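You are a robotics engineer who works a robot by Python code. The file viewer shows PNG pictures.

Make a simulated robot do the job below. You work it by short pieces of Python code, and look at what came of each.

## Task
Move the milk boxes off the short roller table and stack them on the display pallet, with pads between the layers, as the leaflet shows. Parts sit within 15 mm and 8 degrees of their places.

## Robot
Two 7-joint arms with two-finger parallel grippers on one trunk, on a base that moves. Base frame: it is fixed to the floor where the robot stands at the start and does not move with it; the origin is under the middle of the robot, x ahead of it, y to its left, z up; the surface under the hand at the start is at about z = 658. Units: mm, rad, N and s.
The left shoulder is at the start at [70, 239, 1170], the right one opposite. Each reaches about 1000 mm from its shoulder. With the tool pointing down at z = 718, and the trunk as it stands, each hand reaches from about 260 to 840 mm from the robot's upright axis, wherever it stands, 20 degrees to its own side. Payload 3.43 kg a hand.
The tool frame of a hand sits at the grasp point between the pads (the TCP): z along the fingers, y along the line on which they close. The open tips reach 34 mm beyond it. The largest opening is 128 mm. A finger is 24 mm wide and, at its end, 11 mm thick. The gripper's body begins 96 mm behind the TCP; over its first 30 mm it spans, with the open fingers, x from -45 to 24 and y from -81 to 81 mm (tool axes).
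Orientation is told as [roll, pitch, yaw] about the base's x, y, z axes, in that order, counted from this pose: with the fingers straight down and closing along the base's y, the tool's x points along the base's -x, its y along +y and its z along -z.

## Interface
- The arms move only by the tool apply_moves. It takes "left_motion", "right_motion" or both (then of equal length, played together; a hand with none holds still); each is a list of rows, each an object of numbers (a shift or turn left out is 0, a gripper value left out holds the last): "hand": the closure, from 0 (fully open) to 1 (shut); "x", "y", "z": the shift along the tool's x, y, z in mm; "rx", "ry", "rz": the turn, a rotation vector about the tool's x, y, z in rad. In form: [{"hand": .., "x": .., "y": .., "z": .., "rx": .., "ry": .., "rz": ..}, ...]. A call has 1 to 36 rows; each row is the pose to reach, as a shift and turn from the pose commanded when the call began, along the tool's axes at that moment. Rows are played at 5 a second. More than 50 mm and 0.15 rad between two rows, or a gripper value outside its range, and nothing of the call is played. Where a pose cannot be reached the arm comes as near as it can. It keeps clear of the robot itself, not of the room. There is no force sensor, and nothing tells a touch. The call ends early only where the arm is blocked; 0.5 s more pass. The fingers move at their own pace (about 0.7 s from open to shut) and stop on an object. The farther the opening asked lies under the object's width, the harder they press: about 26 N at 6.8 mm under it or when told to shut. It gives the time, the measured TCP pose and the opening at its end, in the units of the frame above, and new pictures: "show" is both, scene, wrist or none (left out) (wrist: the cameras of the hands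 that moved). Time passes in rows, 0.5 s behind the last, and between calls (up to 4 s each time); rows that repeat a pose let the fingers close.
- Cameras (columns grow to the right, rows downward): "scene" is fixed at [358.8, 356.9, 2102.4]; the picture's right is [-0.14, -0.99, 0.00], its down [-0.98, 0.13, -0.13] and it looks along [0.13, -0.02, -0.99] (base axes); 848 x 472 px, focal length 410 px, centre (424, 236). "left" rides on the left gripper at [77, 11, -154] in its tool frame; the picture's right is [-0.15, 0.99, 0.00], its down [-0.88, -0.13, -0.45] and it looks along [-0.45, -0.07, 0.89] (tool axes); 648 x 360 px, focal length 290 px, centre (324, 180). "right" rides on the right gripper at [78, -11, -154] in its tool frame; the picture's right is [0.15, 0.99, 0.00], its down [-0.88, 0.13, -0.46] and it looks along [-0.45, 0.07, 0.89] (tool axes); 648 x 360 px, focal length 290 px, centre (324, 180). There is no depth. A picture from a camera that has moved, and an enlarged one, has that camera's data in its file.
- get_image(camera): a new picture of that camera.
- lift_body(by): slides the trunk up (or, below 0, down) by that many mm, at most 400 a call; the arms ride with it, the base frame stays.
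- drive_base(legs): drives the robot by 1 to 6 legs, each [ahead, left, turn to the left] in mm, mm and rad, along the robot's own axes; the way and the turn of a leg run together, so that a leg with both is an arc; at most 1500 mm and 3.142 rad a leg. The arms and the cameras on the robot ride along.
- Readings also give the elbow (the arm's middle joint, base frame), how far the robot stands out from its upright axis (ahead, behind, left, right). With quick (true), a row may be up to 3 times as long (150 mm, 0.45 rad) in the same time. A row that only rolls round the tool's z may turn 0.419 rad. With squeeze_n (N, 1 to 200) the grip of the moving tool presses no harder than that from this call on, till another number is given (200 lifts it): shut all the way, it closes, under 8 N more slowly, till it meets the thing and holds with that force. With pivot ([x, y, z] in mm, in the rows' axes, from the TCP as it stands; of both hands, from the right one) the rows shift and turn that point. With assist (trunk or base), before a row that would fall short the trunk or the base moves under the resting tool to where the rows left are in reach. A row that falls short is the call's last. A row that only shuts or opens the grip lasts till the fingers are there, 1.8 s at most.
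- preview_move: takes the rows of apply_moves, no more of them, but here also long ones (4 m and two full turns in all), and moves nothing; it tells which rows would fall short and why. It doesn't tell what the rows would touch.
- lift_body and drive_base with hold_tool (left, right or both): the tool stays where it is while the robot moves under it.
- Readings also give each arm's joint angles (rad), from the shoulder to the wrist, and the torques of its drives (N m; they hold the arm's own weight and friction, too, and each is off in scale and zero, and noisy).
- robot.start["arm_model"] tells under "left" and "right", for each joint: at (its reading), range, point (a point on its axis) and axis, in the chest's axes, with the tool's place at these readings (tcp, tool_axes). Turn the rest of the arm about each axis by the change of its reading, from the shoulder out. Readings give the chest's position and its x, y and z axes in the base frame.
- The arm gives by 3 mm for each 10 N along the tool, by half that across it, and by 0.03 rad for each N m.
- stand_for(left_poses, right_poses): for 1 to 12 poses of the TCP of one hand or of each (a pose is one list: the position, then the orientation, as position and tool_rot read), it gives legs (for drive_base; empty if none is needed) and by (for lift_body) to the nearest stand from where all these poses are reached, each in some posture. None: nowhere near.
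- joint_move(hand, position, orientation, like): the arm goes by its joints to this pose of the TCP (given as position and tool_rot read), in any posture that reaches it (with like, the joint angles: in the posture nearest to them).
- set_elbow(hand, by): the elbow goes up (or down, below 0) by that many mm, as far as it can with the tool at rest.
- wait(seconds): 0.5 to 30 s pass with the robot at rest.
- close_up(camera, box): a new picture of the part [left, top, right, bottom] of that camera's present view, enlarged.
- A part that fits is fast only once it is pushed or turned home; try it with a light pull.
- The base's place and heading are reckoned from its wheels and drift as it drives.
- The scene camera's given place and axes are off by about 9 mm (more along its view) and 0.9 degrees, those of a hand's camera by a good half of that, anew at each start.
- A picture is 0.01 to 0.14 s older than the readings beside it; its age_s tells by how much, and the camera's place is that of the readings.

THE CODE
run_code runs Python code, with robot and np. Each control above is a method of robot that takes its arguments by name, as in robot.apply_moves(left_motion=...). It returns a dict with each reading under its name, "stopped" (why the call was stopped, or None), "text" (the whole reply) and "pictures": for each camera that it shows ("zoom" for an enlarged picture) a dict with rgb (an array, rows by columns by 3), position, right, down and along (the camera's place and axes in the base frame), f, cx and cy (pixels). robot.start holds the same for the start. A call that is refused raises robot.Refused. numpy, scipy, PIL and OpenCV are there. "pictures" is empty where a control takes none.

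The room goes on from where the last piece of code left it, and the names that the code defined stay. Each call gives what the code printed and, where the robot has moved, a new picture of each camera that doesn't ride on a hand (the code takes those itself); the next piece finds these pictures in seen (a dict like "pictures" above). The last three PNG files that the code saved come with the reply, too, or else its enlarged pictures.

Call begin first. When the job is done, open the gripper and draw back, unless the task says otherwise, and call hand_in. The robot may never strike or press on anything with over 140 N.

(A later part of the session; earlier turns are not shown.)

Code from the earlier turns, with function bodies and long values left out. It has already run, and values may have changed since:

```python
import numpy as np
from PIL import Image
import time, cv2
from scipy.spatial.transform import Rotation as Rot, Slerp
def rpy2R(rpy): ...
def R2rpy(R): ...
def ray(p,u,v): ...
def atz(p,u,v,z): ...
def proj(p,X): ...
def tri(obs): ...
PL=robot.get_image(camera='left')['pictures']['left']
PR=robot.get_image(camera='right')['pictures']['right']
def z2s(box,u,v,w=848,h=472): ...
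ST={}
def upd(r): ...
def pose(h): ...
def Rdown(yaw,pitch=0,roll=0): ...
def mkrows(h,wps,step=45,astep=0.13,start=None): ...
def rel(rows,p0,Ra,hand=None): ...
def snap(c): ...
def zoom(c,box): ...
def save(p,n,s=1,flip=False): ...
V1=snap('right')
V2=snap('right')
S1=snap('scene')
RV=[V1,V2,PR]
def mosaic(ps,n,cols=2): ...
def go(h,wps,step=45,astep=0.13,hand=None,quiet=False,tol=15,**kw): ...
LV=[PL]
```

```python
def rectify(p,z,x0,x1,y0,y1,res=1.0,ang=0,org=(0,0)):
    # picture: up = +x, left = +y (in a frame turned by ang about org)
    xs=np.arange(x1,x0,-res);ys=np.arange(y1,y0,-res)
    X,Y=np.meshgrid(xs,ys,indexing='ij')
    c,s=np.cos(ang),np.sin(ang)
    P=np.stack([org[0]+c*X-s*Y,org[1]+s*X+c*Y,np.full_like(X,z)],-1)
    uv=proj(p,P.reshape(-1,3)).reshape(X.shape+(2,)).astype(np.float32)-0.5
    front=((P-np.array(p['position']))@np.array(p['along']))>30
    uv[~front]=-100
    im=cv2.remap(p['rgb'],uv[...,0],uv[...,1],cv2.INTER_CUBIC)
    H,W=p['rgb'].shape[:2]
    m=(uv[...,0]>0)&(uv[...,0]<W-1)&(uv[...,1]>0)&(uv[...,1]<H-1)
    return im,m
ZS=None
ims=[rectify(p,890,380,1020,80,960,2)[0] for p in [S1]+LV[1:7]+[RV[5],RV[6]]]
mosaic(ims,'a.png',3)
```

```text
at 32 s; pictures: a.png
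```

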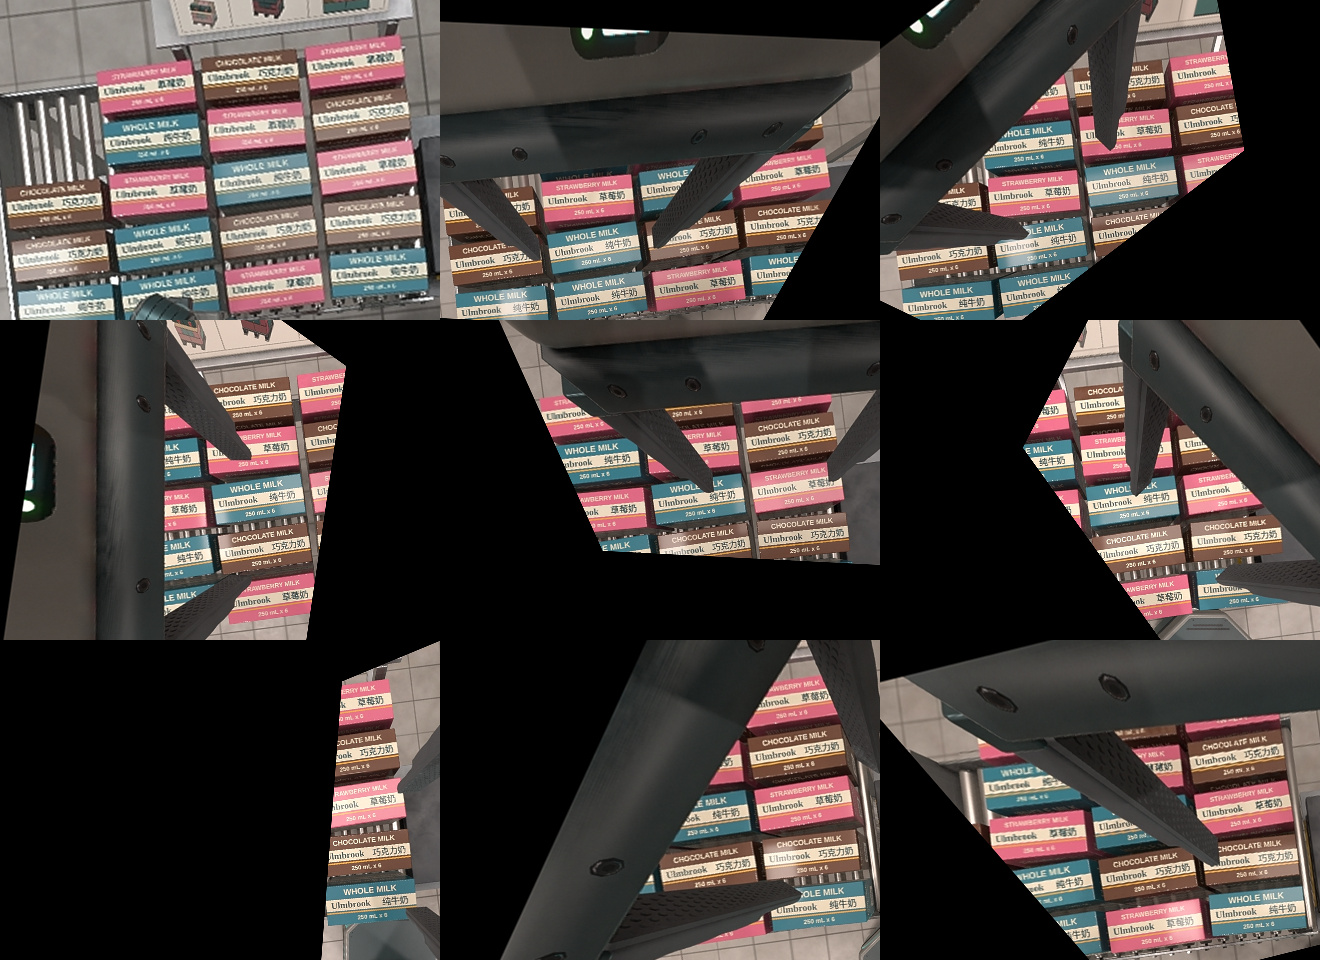

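```python
from scipy.optimize import least_squares
AM=robot.start['arm_model']
def rotm(a,t):
    K=np.array([[0,-a[2],a[1]],[a[2],0,-a[0]],[-a[1],a[0],0]]);return np.eye(3)+np.sin(t)*K+(1-np.cos(t))*K@K
MM={h:dict(at=np.array(AM[h]['at']),pt=np.array(AM[h]['point']),ax=np.array([np.array(a)/np.linalg.norm(a) for a in AM[h]['axis']]),tcp=np.array(AM[h]['tcp']),R=np.array(AM[h]['tool_axes']).T,rng=np.array(AM[h]['range'])) for h in('left','right')}
def fk(h,q,full=False):
    m=MM[h];R=np.eye(3);t=np.zeros(3);P=[];A=[]
    for i in range(7):
        P.append(R@m['pt'][i]+t);A.append(R@m['ax'][i])
        Ri=rotm(m['ax'][i],q[i]-m['at'][i]);t=t+R@(m['pt'][i]-Ri@m['pt'][i]);R=R@Ri
    if full: return R@m['tcp']+t,R@m['R'],np.array(P),np.array(A)
    return R@m['tcp']+t,R@m['R']
def chest(): return np.array(ST['chest position']),np.array(ST['chest axes']).T
for h in('left','right'):
    c,C=chest();p,R=fk(h,ST[h+'_joint angles']);print(C@p+c,pose(h)[0],np.degrees(R2rpy(C@R)),np.degrees(ST[h+'_tool_rot']))
def ik(h,p,R,q0,c=None,C=None,margin=0.05,it=80,qpref=None):
    if c is None: c,C=chest()
    pl=C.T@(np.array(p,float)-c);Rl=C.T@R;m=MM[h];q=np.array(q0,float)
    lo,hi=m['rng'][:,0]+margin,m['rng'][:,1]-margin
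    for k in range(it):
        pp,RR,P,A=fk(h,q,True)
        e=np.r_[(pl-pp)/300,Rot.from_matrix(Rl@RR.T).as_rotvec()]
        J=np.vstack([np.cross(A,pp-P).T/300,A.T])
        if np.linalg.norm(e)<1e-3 and (qpref is None or k>25):break
        W=np.ones(7)
        for _ in range(3):
            Jw=J*W;Ji=Jw.T@np.linalg.inv(Jw@Jw.T+0.002*np.eye(6));dq=Ji@e
            if qpref is not None and k<it-15: dq=dq+W*((np.eye(7)-Ji@Jw)@(qpref-q))*0.3
            bad=((q+dq<lo)&(q<=lo+1e-6))|((q+dq>hi)&(q>=hi-1e-6))
            if not (bad&(W>0)).any():break
            W[bad]=0
        n=np.abs(dq).max()
        if n>0.4:dq*=0.4/n
        q=np.clip(q+dq,lo,hi)
    pp,RR,P,A=fk(h,q,True)
    return q,np.linalg.norm(pl-pp),Rot.from_matrix(Rl@RR.T).magnitude(),(C@P.T).T+c
qr=np.array(ST['right_joint angles']);print(np.round(qr,2).tolist())
for q in [np.zeros(7),qr]:
    for h in('left','right'):
        p,R,P,A=fk(h,q,True);print(h,p,P[3],P[5],np.round(R.T,2).tolist())
```

```text
[ 573.5  147.  1085.8] [ 578.4  148.5 1083.1] [  0.   -0.1 -64.2] [ -0.1  -0.1 -64.1]
[ 424.7 -334.6 1178.9] [ 429.7 -332.4 1177.8] [  0.3  -0.2 -16.8] [  0.1   0.1 -16.9]
[2.22, 1.08, -1.62, 2.11, -1.03, 1.85, -1.75]
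left [  69.4  239.  -999.8] [ 100.1  237.7 -427.1] [  68.6  238.5 -763.8] [[-1.0, -0.0, -0.0], [-0.0, 1.0, 0.0], [0.0, 0.0, -1.0]]
right [   69.5  -239.9 -1001.1] [ 100.  -241.2 -428.3] [  68.6 -240.4 -765.1] [[-1.0, -0.0, -0.0], [-0.0, 1.0, 0.0], [0.0, 0.0, -1.0]]
left [421.1 328.8  13.7] [249.5 599.6 139.6] [419.  328.5 249.7] [[-0.96, -0.29, -0.01], [-0.29, 0.96, -0.0], [0.01, 0.0, -1.0]]
right [ 421.  -334.5   11.9] [ 249.3 -606.   136.6] [ 418.9 -335.4  247.9] [[-0.96, 0.29, -0.01], [0.29, 0.96, 0.01], [0.01, 0.0, -1.0]]
at 32 s; pictures: none, as the robot has not moved
```

```python
go('left',[([600,330,1100],Rdown(-0.5)),([400,620,1100],Rdown(0)),([150,750,1100],Rdown(0.5))])
print(ST['left_joint angles'])
S2=snap('scene')
SZ=[zoom('scene',b) for b in ([205,200,385,325],[205,115,385,240],[335,85,515,210],[335,175,515,300])]
SP=zoom('scene',[470,115,650,255]);SQ=zoom('scene',[590,60,720,225])
save(SP,'a.png',1.5);save(SQ,'b.png',1.5)
```

```text
NOT OK: ['left hand out of reach, approached as far as the arm can: row 14 (row 14: joint 6 at its end (1 is at the shoulder); short by 39.0 mm and 0.07 rad)', "left joints allow a turn about the tool's z of: [3.142, -2.618]"]
left at [ 404.6  625.3 1096.4] rpy [ 0.2  0.1 -0.3] err [ 254.6 -124.7   -3.6] open 127.9
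[-0.522, 1.578, 0.976, 1.794, 1.681, -2.014, 0.248]
at 36 s; pictures: scene, a.png, b.png
```

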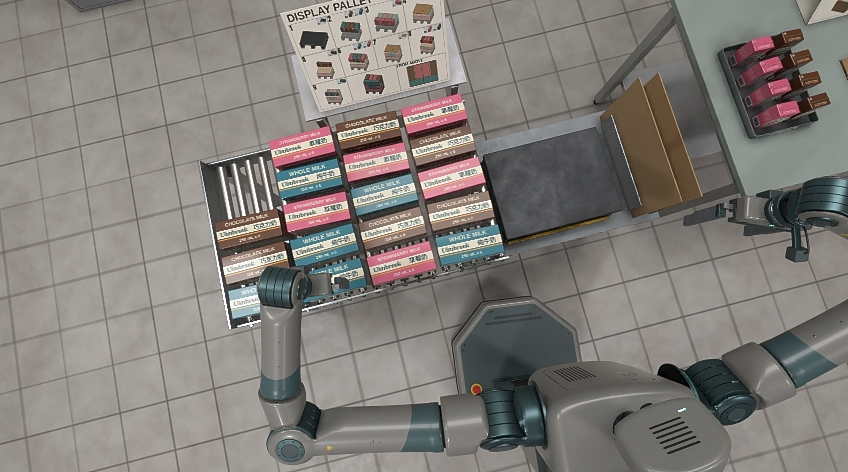

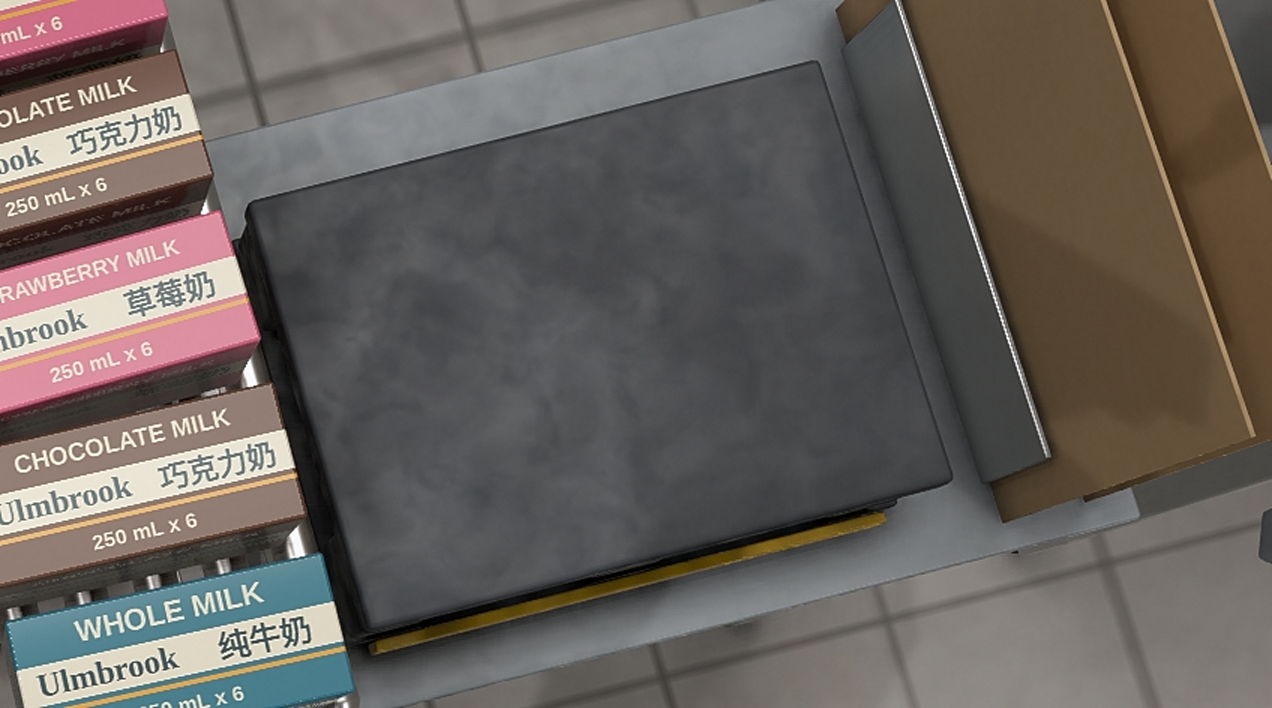

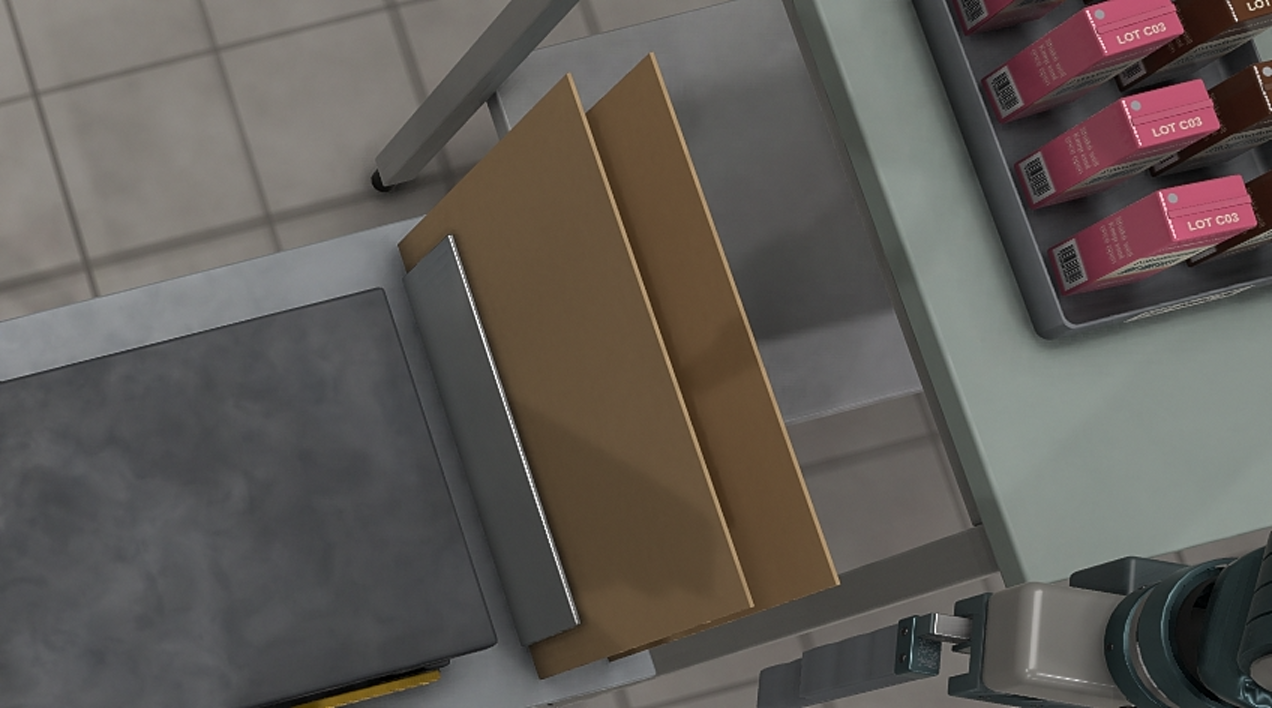

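```python
upd(robot.lift_body(by=130))
print(pose('left')[0],pose('right')[0],ST['chest position'])
q,e,ea,P=ik('left',[200,720,1200],Rdown(0.6),[1.0,1.0,-1.0,1.5,-1.0,1.4,-0.5]);print(np.round(q,2).tolist(),e,ea,P[3])
try:
    r=upd(robot.joint_move(hand='left',position=[200,720,1200],orientation=[0,0,0.6],like=[float(x) for x in q]));print(r['text'])
except robot.Refused as ex: print(ex)
```

```text
[ 405.5  625.  1227.8] [ 429.6 -331.4 1307.8] [2.0, 0.3, 1298.6]
[1.22, 2.13, -1.08, 1.85, -1.34, 1.71, -2.76] 0.0475789285244363 0.00011742659229184752 [-117.4  615.4 1383.5]
time_s: 47.5
left_position: [199.6, 720.5, 1199.8]
left_tool_rot: [0.002, 0.003, 0.604]
left_opening: 127.9
left_joint angles: [1.18, 2.152, -1.063, 1.859, -1.318, 1.677, -2.765]
left_joint torques: [-3.7, 9.22, 8.67, -1.58, 0.01, -0.12, 0.1]
left_elbow: [-116.7, 614.1, 1391.8]
right_position: [429.9, -330.3, 1308.0]
right_tool_rot: [0.001, 0.001, -0.295]
right_opening: 127.8
right_joint angles: [2.218, 1.08, -1.627, 2.103, -1.035, 1.847, -1.756]
right_joint torques: [15.06, -12.07, 7.37, -5.06, -0.01, -0.02, 0.03]
right_elbow: [253.1, -599.9, 1435.0]
trunk travel left (down, up): [-780.0, 160.0]
robot x, y, heading: [-0.6, -0.8, -0.0]
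stands out: [482.0, 299.0, 794.0, 674.0]
chest position: [1.3, 0.4, 1298.4]
chest axes: [[1.0, 0.0, -0.0015], [0.0, 1.0, -0.0007], [0.0015, 0.0007, 1.0]]
at 48 s; pictures: scene
```

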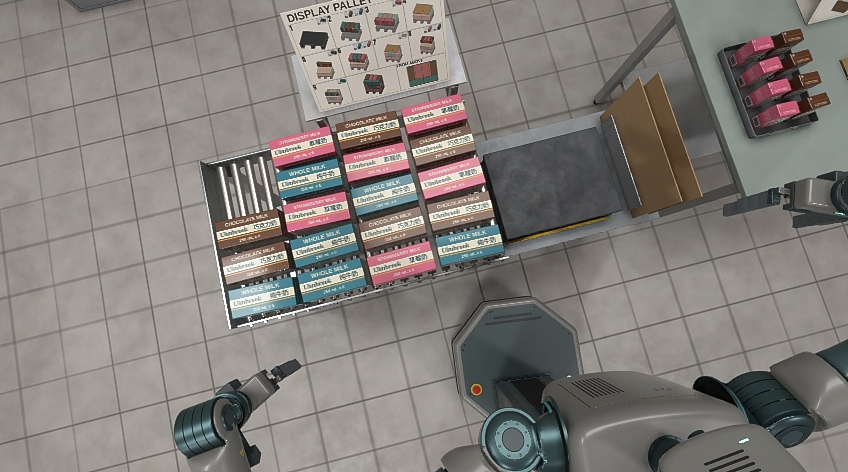

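```python
S2=snap('scene')
SZ=[zoom('scene',b) for b in ([215,205,395,330],[215,115,395,240],[335,85,515,210],[335,175,515,300])]
def rectN(ps,z,*a,**k):
    out=None
    for p in ps:
        im,m=rectify(p,z,*a,**k)
        if out is None: out=im*0
        out[m]=im[m]
    return out
REF=rectN(SZ,890,340,1020,80,980,0.7)
save(REF,'a.png')
```

```text
at 48 s; pictures: a.png
```

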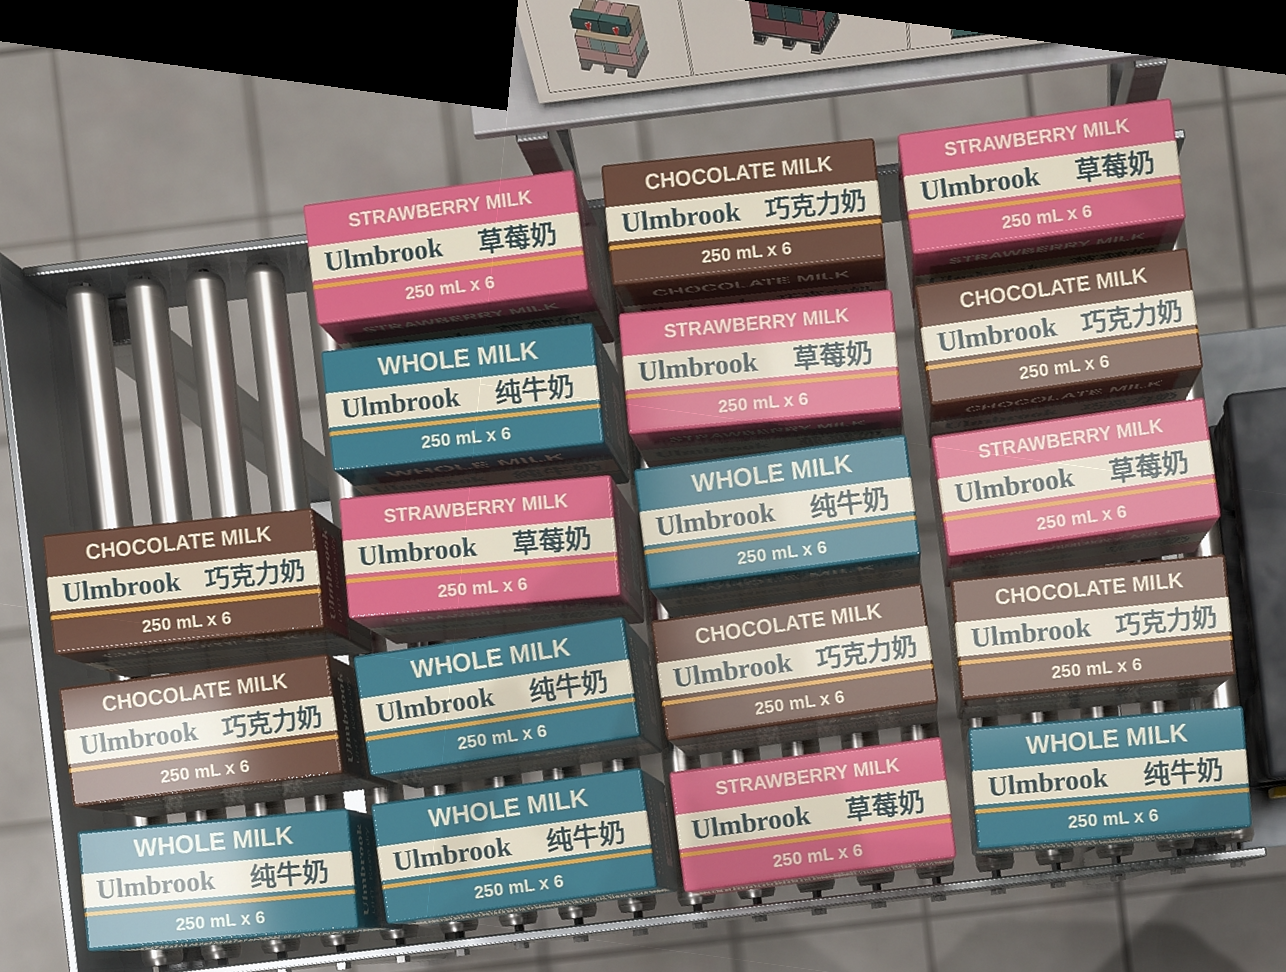

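```python
BC={'A1':('W',[(79,832),(350,810),(359,927),(89,949)]),'A2':('C',[(61,689),(330,656),(344,774),(74,805)]),'A3':('C',[(44,535),(312,510),(324,624),(55,651)]),
'B1':('W',[(372,802),(641,769),(657,887),(388,921)]),'B2':('W',[(354,657),(624,618),(641,735),(371,775)]),'B3':('S',[(341,499),(611,476),(623,594),(350,616)]),'B4':('W',[(322,352),(593,324),(606,441),(334,469)]),'B5':('S',[(304,206),(573,171),(588,286),(319,321)]),
'C1':('S',[(669,773),(940,739),(956,859),(684,893)]),'C2':('C',[(651,622),(920,585),(937,704),(666,740)]),'C3':('W',[(635,470),(905,437),(920,555),(649,588)]),'C4':('S',[(619,314),(892,291),(902,409),(630,432)]),'C5':('C',[(602,166),(873,139),(884,257),(613,284)]),
'D1':('W',[(968,728),(1243,708),(1252,828),(976,848)]),'D2':('C',[(950,582),(1225,556),(1237,676),(962,700)]),'D3':('S',[(932,437),(1204,399),(1221,518),(948,555)]),'D4':('C',[(915,286),(1187,250),(1203,368),(930,404)]),'D5':('S',[(898,135),(1171,100),(1186,218),(913,253)])}
def refpt(u,v): return np.array([1020-v*0.7,980-u*0.7,890.])
def gray(a): 
    g=cv2.cvtColor(a,cv2.COLOR_RGB2GRAY).astype(np.float32);return g
REF1=gray(rectN(SZ,890,300,1060,40,1020,1.0));REF1=cv2.GaussianBlur(REF1,(0,0),0.8)
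feats=[]
for n,(c,cs) in BC.items():
    cs=np.array([refpt(*x) for x in cs]);cen=cs.mean(0);ax=(cs[1]+cs[2]-cs[0]-cs[3])/2
    for t in(-0.29,0,0.29): feats.append(np.round(cen+ax*t))
def subpix(r):
    _,mx,_,(j,i)=cv2.minMaxLoc(r)
    if 0<i<r.shape[0]-1 and 0<j<r.shape[1]-1:
        di=0.5*(r[i-1,j]-r[i+1,j])/(r[i-1,j]-2*r[i,j]+r[i+1,j]);dj=0.5*(r[i,j-1]-r[i,j+1])/(r[i,j-1]-2*r[i,j]+r[i,j+1])
        return mx,i+di,j+dj
    return -1,i,j
views=LV+[RV[0],RV[2],RV[5],RV[6],RV[7]]
OBS=[]
for vi,p in enumerate(views):
    im,m=rectify(p,890,300,1060,40,1020,1.0);g=gray(im);n=0;ds=[]
    for fi,f in enumerate(feats):
        i,j=int(1060-f[0]),int(1020-f[1]);hh,hw,s=26,30,28
        T=REF1[i-hh:i+hh+1,j-hw:j+hw+1];W=g[i-hh-s:i+hh+s+1,j-hw-s:j+hw+s+1]
        if W.shape!=(2*(hh+s)+1,2*(hw+s)+1):continue
        mx,a,b=subpix(cv2.matchTemplate(W,T,cv2.TM_CCOEFF_NORMED))
        if mx>0.8:
            ii,jj=int(i+a-s),int(j+b-s)
            if not m[ii-hh:ii+hh,jj-hw:jj+hw].all():continue
            X=f+np.array([-(a-s),-(b-s),0]);OBS.append((vi,fi,proj(p,X)));n+=1;ds.append(X-f)
    print(vi,p['cam'],n,np.mean(ds,0) if n else'',np.std(ds,0) if n else'')
```

```text
0 left 1 [-9.8  3.1  0. ] [0. 0. 0.]
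1 left 6 [-10.   17.7   0. ] [2.8 5.3 0. ]
2 left 9 [-3.4  8.4  0. ] [ 8.2 10.3  0. ]
3 left 5 [-2.2  4.8  0. ] [10.3  5.1  0. ]
4 left 8 [-2.9  8.5  0. ] [2.9 8.5 0. ]
5 left 2 [-9.3 16.5  0. ] [6.3 0.6 0. ]
6 left 2 [10.3 18.9  0. ] [9.6 0.7 0. ]
7 left 3 [-5.2 16.9  0. ] [2.8 1.9 0. ]
8 right 14 [-1.1 -3.8  0. ] [3.9 1.6 0. ]
9 right 12 [1.2 1.2 0. ] [4.  2.4 0. ]
10 right 16 [7.7 4.7 0. ] [2.6 3.  0. ]
11 right 23 [-2.6  3.1  0. ] [3.5 3.1 0. ]
12 right 7 [-4.5  8.5  0. ] [1.7 1.4 0. ]
at 48 s; pictures: none, as the robot has not moved
```

```python
CAL={'left':np.zeros(6),'right':np.zeros(6),'scene':np.zeros(6)}
def fix(p,d=None):
    cam=p.get('cam','scene');d=CAL[cam] if d is None else d
    Rc=np.stack([p['right'],p['down'],p['along']],1).astype(float)
    U,_,Vt=np.linalg.svd(Rc);Rc=U@Vt
    R2=Rc@Rot.from_rotvec(d[3:6]).as_matrix()
    q=dict(p);q['position']=np.array(p['position'])+Rc@d[:3];q['right'],q['down'],q['along']=R2.T
    return q
def runBA(OBS,sobs,views,F0,sig_pose=(0.7,0.002)):
    ids=sorted(set(o[1] for o in OBS));ix={f:i for i,f in enumerate(ids)}
    nv=len(views)
    x0=np.r_[CAL['left'],CAL['right'],CAL['scene'],np.zeros(6*nv),np.array([F0[f] for f in ids]).ravel()]
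    byv={}
    for vi,fi,uv in OBS: byv.setdefault(vi,[]).append((ix[fi],uv))
    suv=np.array([sobs[f] for f in ids])
    def res(x):
        c={'left':x[:6],'right':x[6:12],'scene':x[12:18]};dv=x[18:18+6*nv].reshape(nv,6);X=x[18+6*nv:].reshape(-1,3);r=[]
        for vi,l in byv.items():
            p=fix(views[vi],c[views[vi]['cam']]+dv[vi]);r.append(((proj(p,X[[a for a,_ in l]])-np.array([b for _,b in l]))/0.4).ravel())
        r.append(((proj(fix(S2,c['scene']),X)-suv)/0.1).ravel())
        r.append(x[:12]/np.tile([3,3,3,.006,.006,.006],2));r.append(x[12:18]/np.array([6,6,12,.01,.01,.01]))
        r.append((dv/np.array([sig_pose[0]]*3+[sig_pose[1]]*3)).ravel())
        return np.concatenate(r)
    s=least_squares(res,x0,loss='soft_l1',x_scale='jac',max_nfev=40)
    x=s.x;n=2*len(OBS);print('rms px',np.sqrt(np.mean(s.fun[:n]**2))*0.4,'median',np.median(np.abs(s.fun[:n]))*0.4,'scene',np.sqrt(np.mean(s.fun[n:n+2*len(ids)]**2))*0.1)
    CAL['left'],CAL['right'],CAL['scene']=x[:6].copy(),x[6:12].copy(),x[12:18].copy()
    for k in CAL: print(k,CAL[k][:3],np.round(np.degrees(CAL[k][3:]),2).tolist())
    dv=x[18:18+6*nv].reshape(nv,6);print('view dev',np.abs(dv[:,:3]).max(),np.degrees(np.abs(dv[:,3:]).max()))
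    return {f:x[18+6*nv:].reshape(-1,3)[ix[f]] for f in ids}
sobs=[proj(S2,f) for f in feats]
X=runBA(OBS,sobs,views,feats)
names=list(BC)
for f in X: print(names[f//3],f%3,X[f],sum(o[1]==f for o in OBS))
```

```text
rms px 0.07502427716061531 median 0.03823968427199986 scene 0.0150061056643299
left [-0.8  2.1 -5. ] [-0.19, -0.2, -0.08]
right [ 5.3 -1.1  7.7] [0.04, -0.24, 0.36]
scene [ 0.7 -5.5  4.4] [-0.17, -0.65, -0.61]
view dev 0.7861163259146153 0.12419022865412822
A1 2 [408.6 790.8 869. ] 2
A2 0 [501.9 915.5 869.5] 2
A2 1 [508.6 859.1 870. ] 1
B1 0 [423.  691.1 868.6] 1
B2 0 [527.5 705.2 870.1] 1
B2 2 [544.8 593.3 870.5] 3
B3 0 [637.  717.6 870.2] 2
B3 1 [642.5 661.3 870.6] 3
B3 2 [647.2 605.8 870.2] 3
B4 0 [742.5 731.1 870.2] 1
B4 1 [748.  675.  870.3] 3
B4 2 [754.7 619.3 870.1] 3
C1 0 [445.7 480.4 870.1] 1
C1 1 [453.4 423.6 869.8] 2
C1 2 [461.1 368.  869.9] 1
C2 0 [554.1 493.9 869.9] 2
C2 1 [561.8 439.2 869.7] 2
C2 2 [569.4 383.5 869.9] 2
C3 0 [661.4 507.4 870.2] 2
C3 2 [675.7 396.  869.7] 4
C4 1 [775.4 464.1 869.8] 2
C4 2 [781.  408.4 869.7] 3
C5 0 [875.2 534.3 869.7] 3
C5 1 [881.6 478.5 870. ] 3
C5 2 [887.6 423.  868.8] 2
D1 0 [477.5 270.  869.5] 2
D1 1 [482.2 213.3 869.4] 3
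D1 2 [486.8 156.7 869.2] 4
D2 0 [582.7 282.4 869.6] 3
D2 1 [588.4 226.8 869.5] 4
D2 2 [593.9 170.3 869.7] 4
D3 0 [686.9 295.8 869.7] 4
D3 1 [695.5 240.1 869.7] 5
D3 2 [704.  183.7 869.7] 4
D4 0 [793.8 309.3 870.1] 5
D4 1 [801.5 253.6 870.1] 5
D4 2 [809.  198.3 870.1] 5
D5 0 [899.9 322.7 870.4] 1
D5 1 [907.6 267.1 870. ] 2
D5 2 [916.1 210.7 869.9] 3
at 48 s; pictures: none, as the robot has not moved
```

```python
ZT=870.
def rematch():
    global feats,OBS,sobs
    Sf=fix(S2)
    feats=[np.round(atz(Sf,*s,ZT)) for s in sobs]
    sobs=[proj(Sf,f) for f in feats]
    R1=cv2.GaussianBlur(gray(rectN([fix(z) for z in SZ],ZT,300,1060,40,1020,1.0)),(0,0),0.8)
    OBS=[]
    for vi,p in enumerate(views):
        p=fix(p);im,m=rectify(p,ZT,300,1060,40,1020,1.0);g=gray(im);ds=[]
        for fi,f in enumerate(feats):
            i,j=int(1060-f[0]),int(1020-f[1]);hh,hw,s=24,26,6
            T=R1[i-hh:i+hh+1,j-hw:j+hw+1];W=g[i-hh-s:i+hh+s+1,j-hw-s:j+hw+s+1]
            if not m[i-hh-s:i+hh+s,j-hw-s:j+hw+s].all():continue
            mx,a,b=subpix(cv2.matchTemplate(W,T,cv2.TM_CCOEFF_NORMED))
            if mx>0.85:
                X=f+np.array([-(a-s),-(b-s),0]);OBS.append((vi,fi,proj(p,X)));ds.append(X-f)
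        if ds:print(vi,p['cam'],len(ds),np.mean(ds,0),np.std(ds,0))
rematch();X=runBA(OBS,sobs,views,feats)
A=np.array(list(X.values()));print(A[:,2].mean(),A[:,2].std(),np.linalg.lstsq(np.c_[A[:,:2]-[650,450],np.ones(len(A))],A[:,2],rcond=None)[0].tolist())
Sf=fix(S2)
BOX={}
for n,(c,cs) in BC.items():
    P=np.array([atz(Sf,*proj(S2,refpt(*x)),ZT) for x in cs]);cen=P.mean(0)
    a=(P[0]+P[3]-P[1]-P[2])/2;b=(P[0]+P[1]-P[2]-P[3])/2
    yaw=np.arctan2(a[1],a[0])-np.pi/2
    BOX[n]=dict(c=c,p=cen,yaw=yaw)
    print(n,c,cen,round(np.degrees(yaw),1),round(np.linalg.norm(a),1),round(np.linalg.norm(b),1))
```

```text
0 left 11 [ 0.  -0.5  0. ] [0.3 0.3 0. ]
1 left 22 [ 0.3 -0.   0. ] [0.2 0.3 0. ]
2 left 20 [-0.4 -0.6  0. ] [0.7 0.7 0. ]
3 left 14 [0.  0.1 0. ] [0.3 0.1 0. ]
4 left 15 [ 1.2 -0.2  0. ] [0.1 0.2 0. ]
5 left 12 [-0.6  1.1  0. ] [0.6 0.4 0. ]
6 left 9 [ 1.4 -0.1  0. ] [0.3 0.1 0. ]
7 left 6 [1.1 0.7 0. ] [0.3 0.2 0. ]
8 right 12 [ 0.6 -1.4  0. ] [0.1 0.2 0. ]
9 right 12 [0.  0.1 0. ] [0.  0.1 0. ]
10 right 17 [0.3 2.1 0. ] [0.2 0.3 0. ]
11 right 24 [-1.5  0.7  0. ] [0.2 0.4 0. ]
12 right 7 [-1.6 -0.9  0. ] [0.1 0.1 0. ]
rms px 0.05043013942627065 median 0.03148274985698407 scene 0.007156398795972781
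left [-1.2  2.8 -4.5] [-0.08, -0.17, -0.1]
right [ 5.2 -1.1  8.7] [0.07, -0.21, 0.37]
scene [ 1.5 -6.5  5.4] [-0.21, -0.68, -0.63]
view dev 0.8583986428270792 0.12266297586339851
869.2544816495006 0.23291465897621128 [-6.865655248610533e-05, 0.0005780444179648292, 869.237413104292]
A1 W [403.3 846.  870. ] 5.3 194.0 83.6
A2 C [508.8 859.3 870. ] 7.4 194.0 83.8
A3 C [616.1 873.8 870. ] 6.1 192.8 82.3
B1 W [430.5 635.6 870. ] 7.8 193.1 85.0
B2 W [535.8 648.9 870. ] 8.9 194.3 84.4
B3 S [642.3 661.8 870. ] 5.3 194.0 83.8
B4 W [748.5 675.5 870. ] 6.4 194.4 83.6
B5 S [855.2 689.4 870. ] 7.9 193.1 82.4
C1 S [453.4 424.1 870. ] 7.8 194.2 85.8
C2 C [561.9 438.8 870. ] 8.3 193.3 84.8
C3 W [668.3 451.6 870. ] 7.5 193.3 84.3
C4 S [775.2 464.7 870. ] 5.3 194.0 84.0
C5 C [881.3 478.5 870. ] 6.1 193.2 84.0
D1 W [482.7 213.8 870. ] 4.8 195.3 85.2
D2 C [588.4 226.6 870. ] 5.8 195.2 84.7
D3 S [695.3 240.2 870. ] 8.4 194.4 84.7
D4 C [801.4 253.9 870. ] 8.0 194.2 84.2
D5 S [907.8 267.1 870. ] 7.8 194.5 84.2
at 48 s; pictures: none, as the robot has not moved
```

```python
def T(*obs):
    X,e=tri([(fix(p),u/s,v/s) for p,s,u,v in obs]);print(X,e);return X
print('pallet')
T((SP,1.5,953,484),(V1,2,428,111),(V2,2,692,230))
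T((SP,1.5,368,632),(V1,2,883,116))
T((SP,1.5,819,60),(V1,2,470,406),(V2,2,823,432))
T((SP,1.5,245,202),(PR,2,683,313),(V2,2,1162,260))
print('pad1 top near, pad2 top near')
T((SQ,1.5,752,606),(V1,2,169,76),(V2,2,610,318))
T((SQ,1.5,838,585),(V1,2,59,74),(V2,2,549,358))
print('pad1 bottom near, far')
T((SQ,1.5,540,679),(V1,2,382,71),(V2,2,624,227))
T((SQ,1.5,399,245),(V1,2,440,397),(PR,2,230,325))
print('rack top near, far')
T((SQ,1.5,578,624),(V1,2,352,110),(V2,2,641,267))
T((SQ,1.5,450,236),(V1,2,415,422),(PR,2,161,333))
print('stand near right corner')
T((SP,1.5,1139,518),(V1,2,283,46),(V2,2,553,254))
mosaic([cv2.resize(RV[i]['rgb'],None,fx=2,fy=2,interpolation=cv2.INTER_CUBIC) for i in(3,7)],'a.png',1)
```

```text
pallet
[ 545.5 -323.7  739. ] [array([-1.1,  0.7]), array([-0.2, -1.1]), array([0.2, 1.2])]
[495.8  75.1 745.1] [array([0. , 0.1]), array([-0. ,  0.1])]
[ 840.9 -282.2  753.4] [array([-0.1,  0.7]), array([ 0.5, -0.4]), array([-0.1,  0.8])]
[793.6 114.3 747.5] [array([-0.2,  0.8]), array([-0. ,  0.1]), array([-0. ,  0.3])]
pad1 top near, pad2 top near
[ 525.4 -399.   937. ] [array([-0.1,  0.4]), array([ 0.3, -0.2]), array([0. , 0.5])]
[ 532.4 -456.9  940. ] [array([ 0.2, -0.2]), array([ 0.1, -0.1]), array([ 0. , -0.1])]
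pad1 bottom near, far
[ 526.8 -399.1  649. ] [array([-0.6,  0. ]), array([-0.5, -0. ]), array([ 0.1, -0.1])]
[ 916.9 -357.3  636.4] [array([-0.1,  1.5]), array([-1. ,  1.7]), array([ 1.3, -1.2])]
rack top near, far
[ 555.5 -389.6  740.3] [array([-0.1,  0.3]), array([-0., -0.]), array([0. , 0.2])]
[ 881.4 -349.3  740.3] [array([0.2, 0.3]), array([-0.,  0.]), array([0.2, 0.2])]
stand near right corner
[ 517.6 -493.3  650.1] [array([-0.7,  0.1]), array([-0.5, -0.1]), array([ 0., -0.])]
at 48 s; pictures: a.png
```

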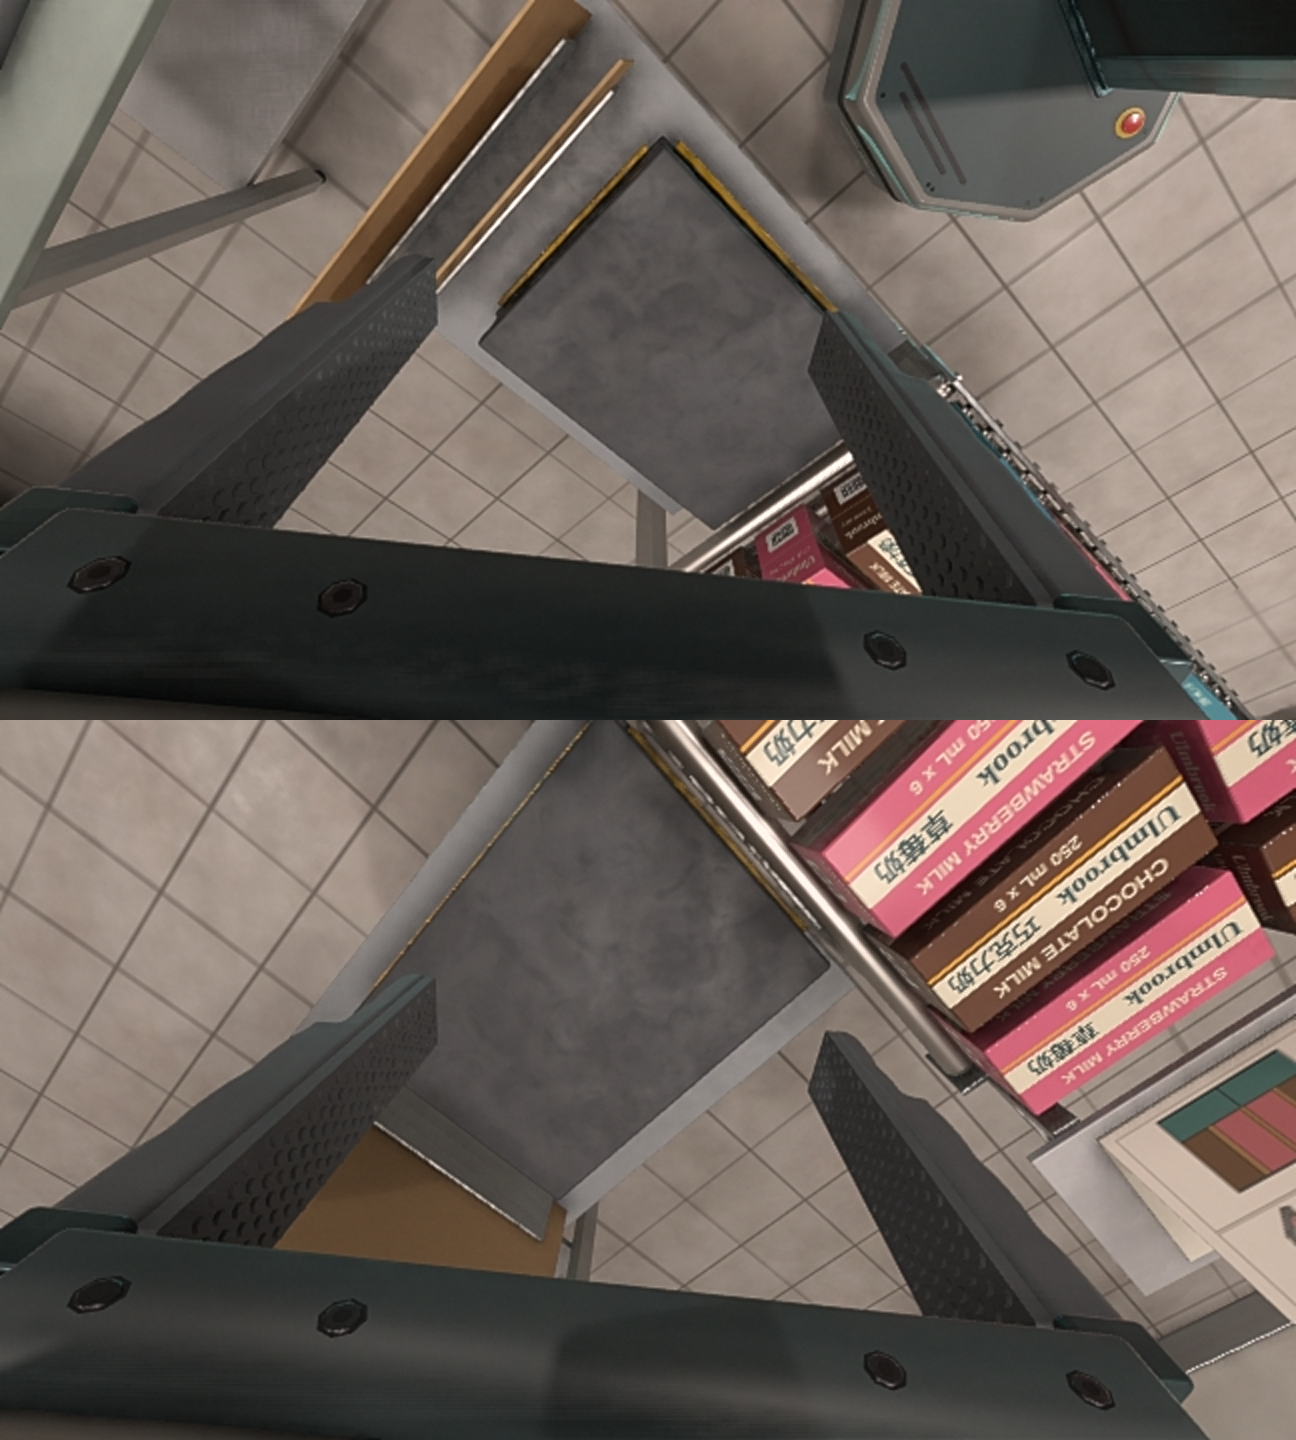

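```python
print(atz(fix(LV[6]),40,345,0),atz(fix(LV[6]),0,300,0),atz(fix(LV[6]),0,300,150))
# box height from V1
for (u,v),(u2,v2) in [((1027,69),(950,67)),((990,200),(925,170)),((972,232),(920,202))]:
    top=atz(fix(V1),u/2,v/2,869.3)
    zs=np.arange(700,800,0.5);e=[np.linalg.norm(proj(fix(V1),[top[0],top[1],z])-np.array([u2,v2])/2) for z in zs];print(top,zs[np.argmin(e)],min(e))
go('right',[([330,-480,1300],Rdown(-1.6))])
A1=snap('right')
go('right',[([150,-600,1300],Rdown(-2.6))])
A2=snap('right')
go('left',[([150,720,1200],Rdown(2.0))])
A3=snap('left')
go('left',[([100,700,1200],Rdown(3.4))])
A4=snap('left')
mosaic([A1,A2,A3,A4],'a.png')
```

```text
[-1463.1 -1473.3     0. ] [-1483.3 -1036.5     0. ] [-1230.5  -878.4   150. ]
[452.  112.5 869.3] 759.5 0.24985851750700924
[536.4 122.8 869.3] 755.5 1.7054939018092201
[560.6 119.  869.3] 774.0 1.1649967383058284
NOT OK: ['right hand out of reach, approached as far as the arm can: row 11 (row 11: joint 1, 6 at its end (1 is at the shoulder); short by 14.0 mm and 0.087 rad)', "right joints allow a turn about the tool's z of: [3.84, -2.094]"]
right at [ 338.3 -468.9 1300.2] rpy [  0.5   0.2 -87. ] err [ 8.3 11.1  0.2] open 127.8
NOT OK: ['right hand out of reach, approached as far as the arm can: row 1 (row 1: joint 1, 6 at its end (1 is at the shoulder); short by 26.0 mm and 0.122 rad)', "right joints allow a turn about the tool's z of: [3.84, -2.094]"]
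right at [ 338.2 -469.4 1299.7] rpy [  0.5   0.3 -87. ] err [188.2 130.6  -0.3] open 127.8
left at [ 150.5  719.5 1200.7] rpy [ -0.2   0.  114.2] err [ 0.5 -0.5  0.7] open 127.9
left at [  99.8  701.  1199.1] rpy [  -0.1    0.  -165.1] err [-0.2  1.  -0.9] open 127.9
at 57 s; pictures: scene, a.png
```

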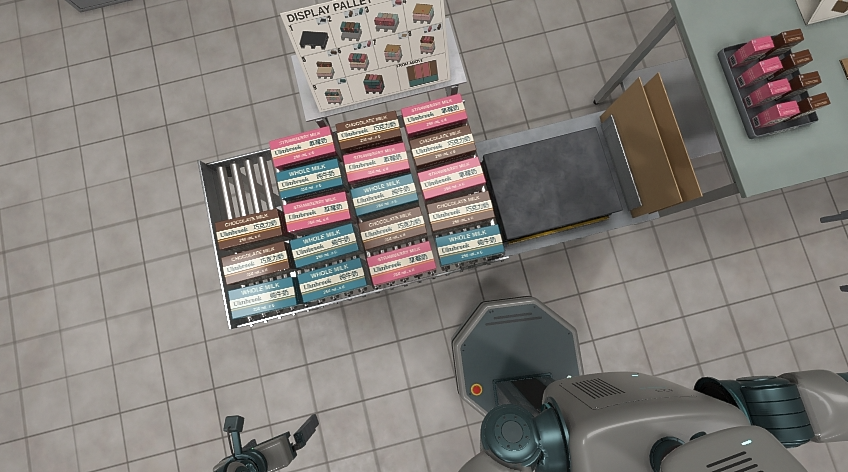

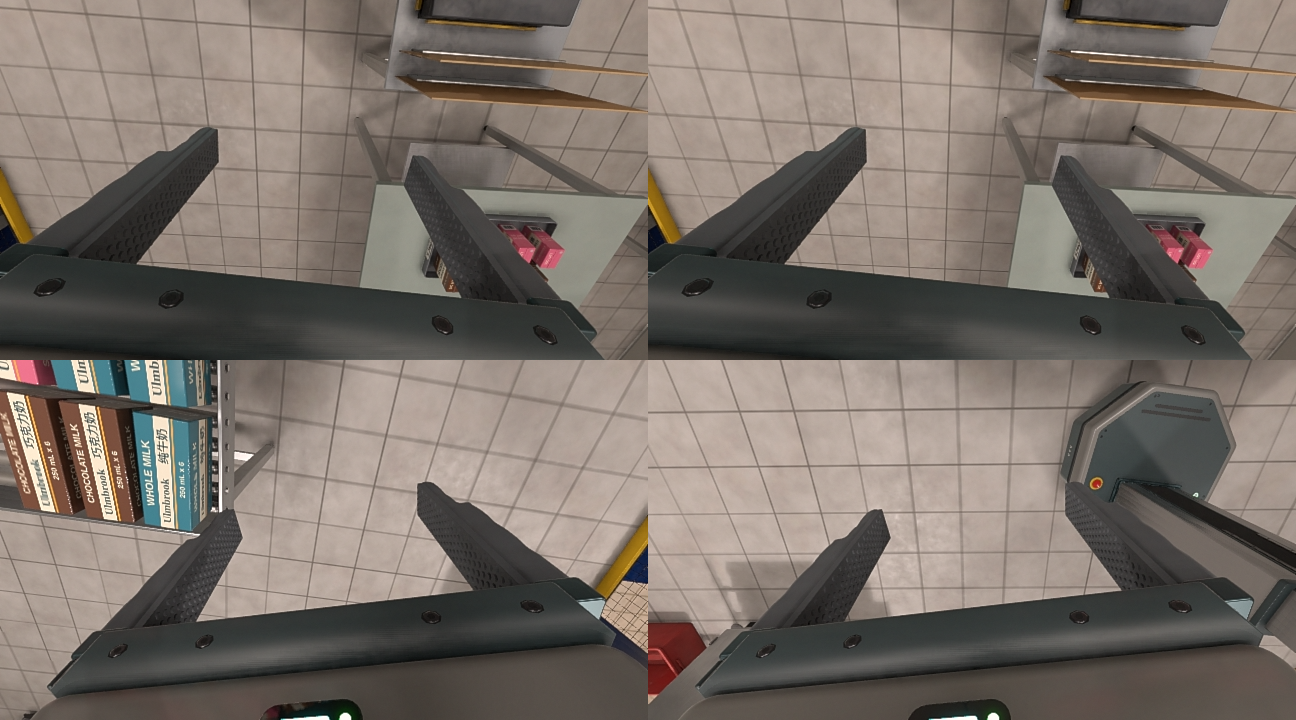

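```python
def toolcam(p):
    q=fix(p);pp,R=p['tcp'];q=dict(q)
    q['position']=R.T@(q['position']-pp)
    for k in('right','down','along'):q[k]=R.T@q[k]
    return q
def rectP(p,o,a,b,na,nb,res):
    # picture columns along a, rows along b, from origin o
    I,J=np.meshgrid(np.arange(nb)*res,np.arange(na)*res,indexing='ij')
    P=np.array(o,float)+J[...,None]*np.array(a,float)+I[...,None]*np.array(b,float)
    uv=proj(p,P.reshape(-1,3)).reshape(I.shape+(2,)).astype(np.float32)-0.5
    return cv2.remap(p['rgb'],uv[...,0],uv[...,1],cv2.INTER_CUBIC)
F=zoom('left',[80,90,620,300]);Ft=toolcam(F);print(Ft['position'])
im=rectP(Ft,[12,-100,-70],[0,1,0],[0,0,1],1200,720,1/6).copy()
im=np.clip(im*1.6,0,255).astype(np.uint8)
for y in(-84,-79,-75,-64,64,75,79,84): cv2.line(im,((y+100)*6,0),((y+100)*6,719),(255,0,0),1)
for z in(-40,-20,0,14,34): cv2.line(im,(0,(z+70)*6),(1199,(z+70)*6),(0,0,255),1);cv2.putText(im,str(z),(600,(z+70)*6),0,0.6,(0,0,255),2)
save(im,'a.png');save(F,'b.png')
```

```text
[  79.    10.4 -158.1]
at 57 s; pictures: a.png, b.png
```

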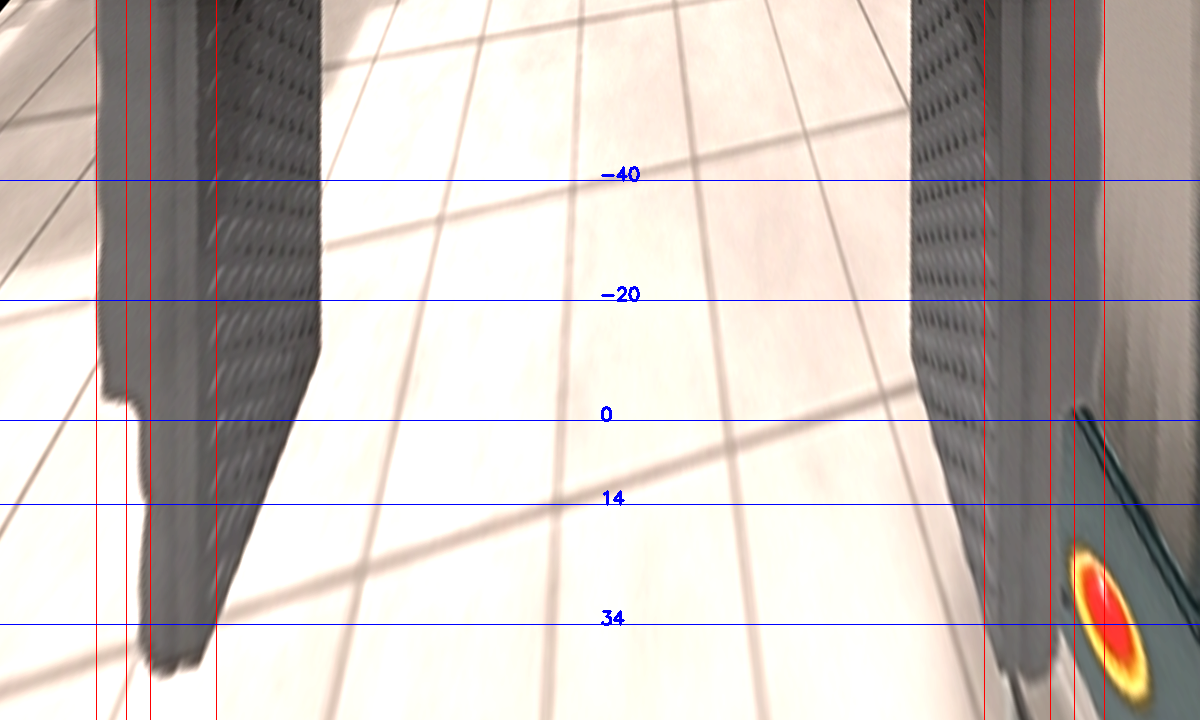

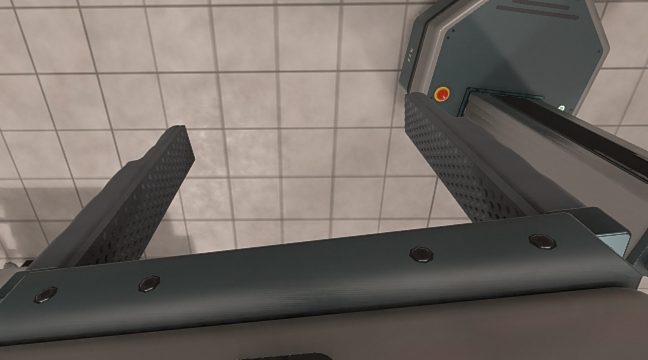

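```python
def edgepts(p,a,b,n=25,w=6,sign=0):
    # strongest edge near the 3D segment a-b, as pixels
    g=cv2.GaussianBlur(p['rgb'].astype(np.float32),(0,0),0.7);out=[]
    A,B=proj(p,a),proj(p,b);d=(B-A)/np.linalg.norm(B-A);nn=np.array([-d[1],d[0]])
    H,W=g.shape[:2]
    for t in np.linspace(0.08,0.92,n):
        c=proj(p,a+(b-a)*t);s=np.arange(-w,w+0.01,0.25)
        if not(w+4<c[0]<W-w-4 and w+4<c[1]<H-w-4):continue
        pr=np.mean([cv2.remap(g,(c[0]+s*nn[0]+k*d[0]-0.5).astype(np.float32)[None],(c[1]+s*nn[1]+k*d[1]-0.5).astype(np.float32)[None],cv2.INTER_LINEAR)[0] for k in(-2,-1,0,1,2)],0)
        gr=np.linalg.norm(pr[4:]-pr[:-4],axis=1);i=np.argmax(gr)
        out.append((c+s[i+2]*nn,gr[i]))
    return out
def rect(c,yaw,L,W,z):
    n=np.array([np.cos(yaw),np.sin(yaw),0]);t=np.array([-n[1],n[0],0]);c=np.array([c[0],c[1],z])
    return np.array([c+n*L/2+t*W/2,c+n*L/2-t*W/2,c-n*L/2-t*W/2,c-n*L/2+t*W/2])
TH=np.radians(7.3)
ims=[]
for p in [SP,V1,RV[3],RV[7]]:
    im=rectify(fix(p),746,-190,190,-240,240,0.75,TH,(669,-104))[0].copy()
    im=np.clip(im*1.5,0,255).astype(np.uint8)
    a=lambda x,y:(int(round((240-y)/0.75)),int(round((190-x)/0.75)))
    cv2.rectangle(im,a(150,200),a(-150,-200),(255,0,0),1);ims.append(im)
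mosaic(ims,'a.png')
```

```text
at 57 s; pictures: a.png
```

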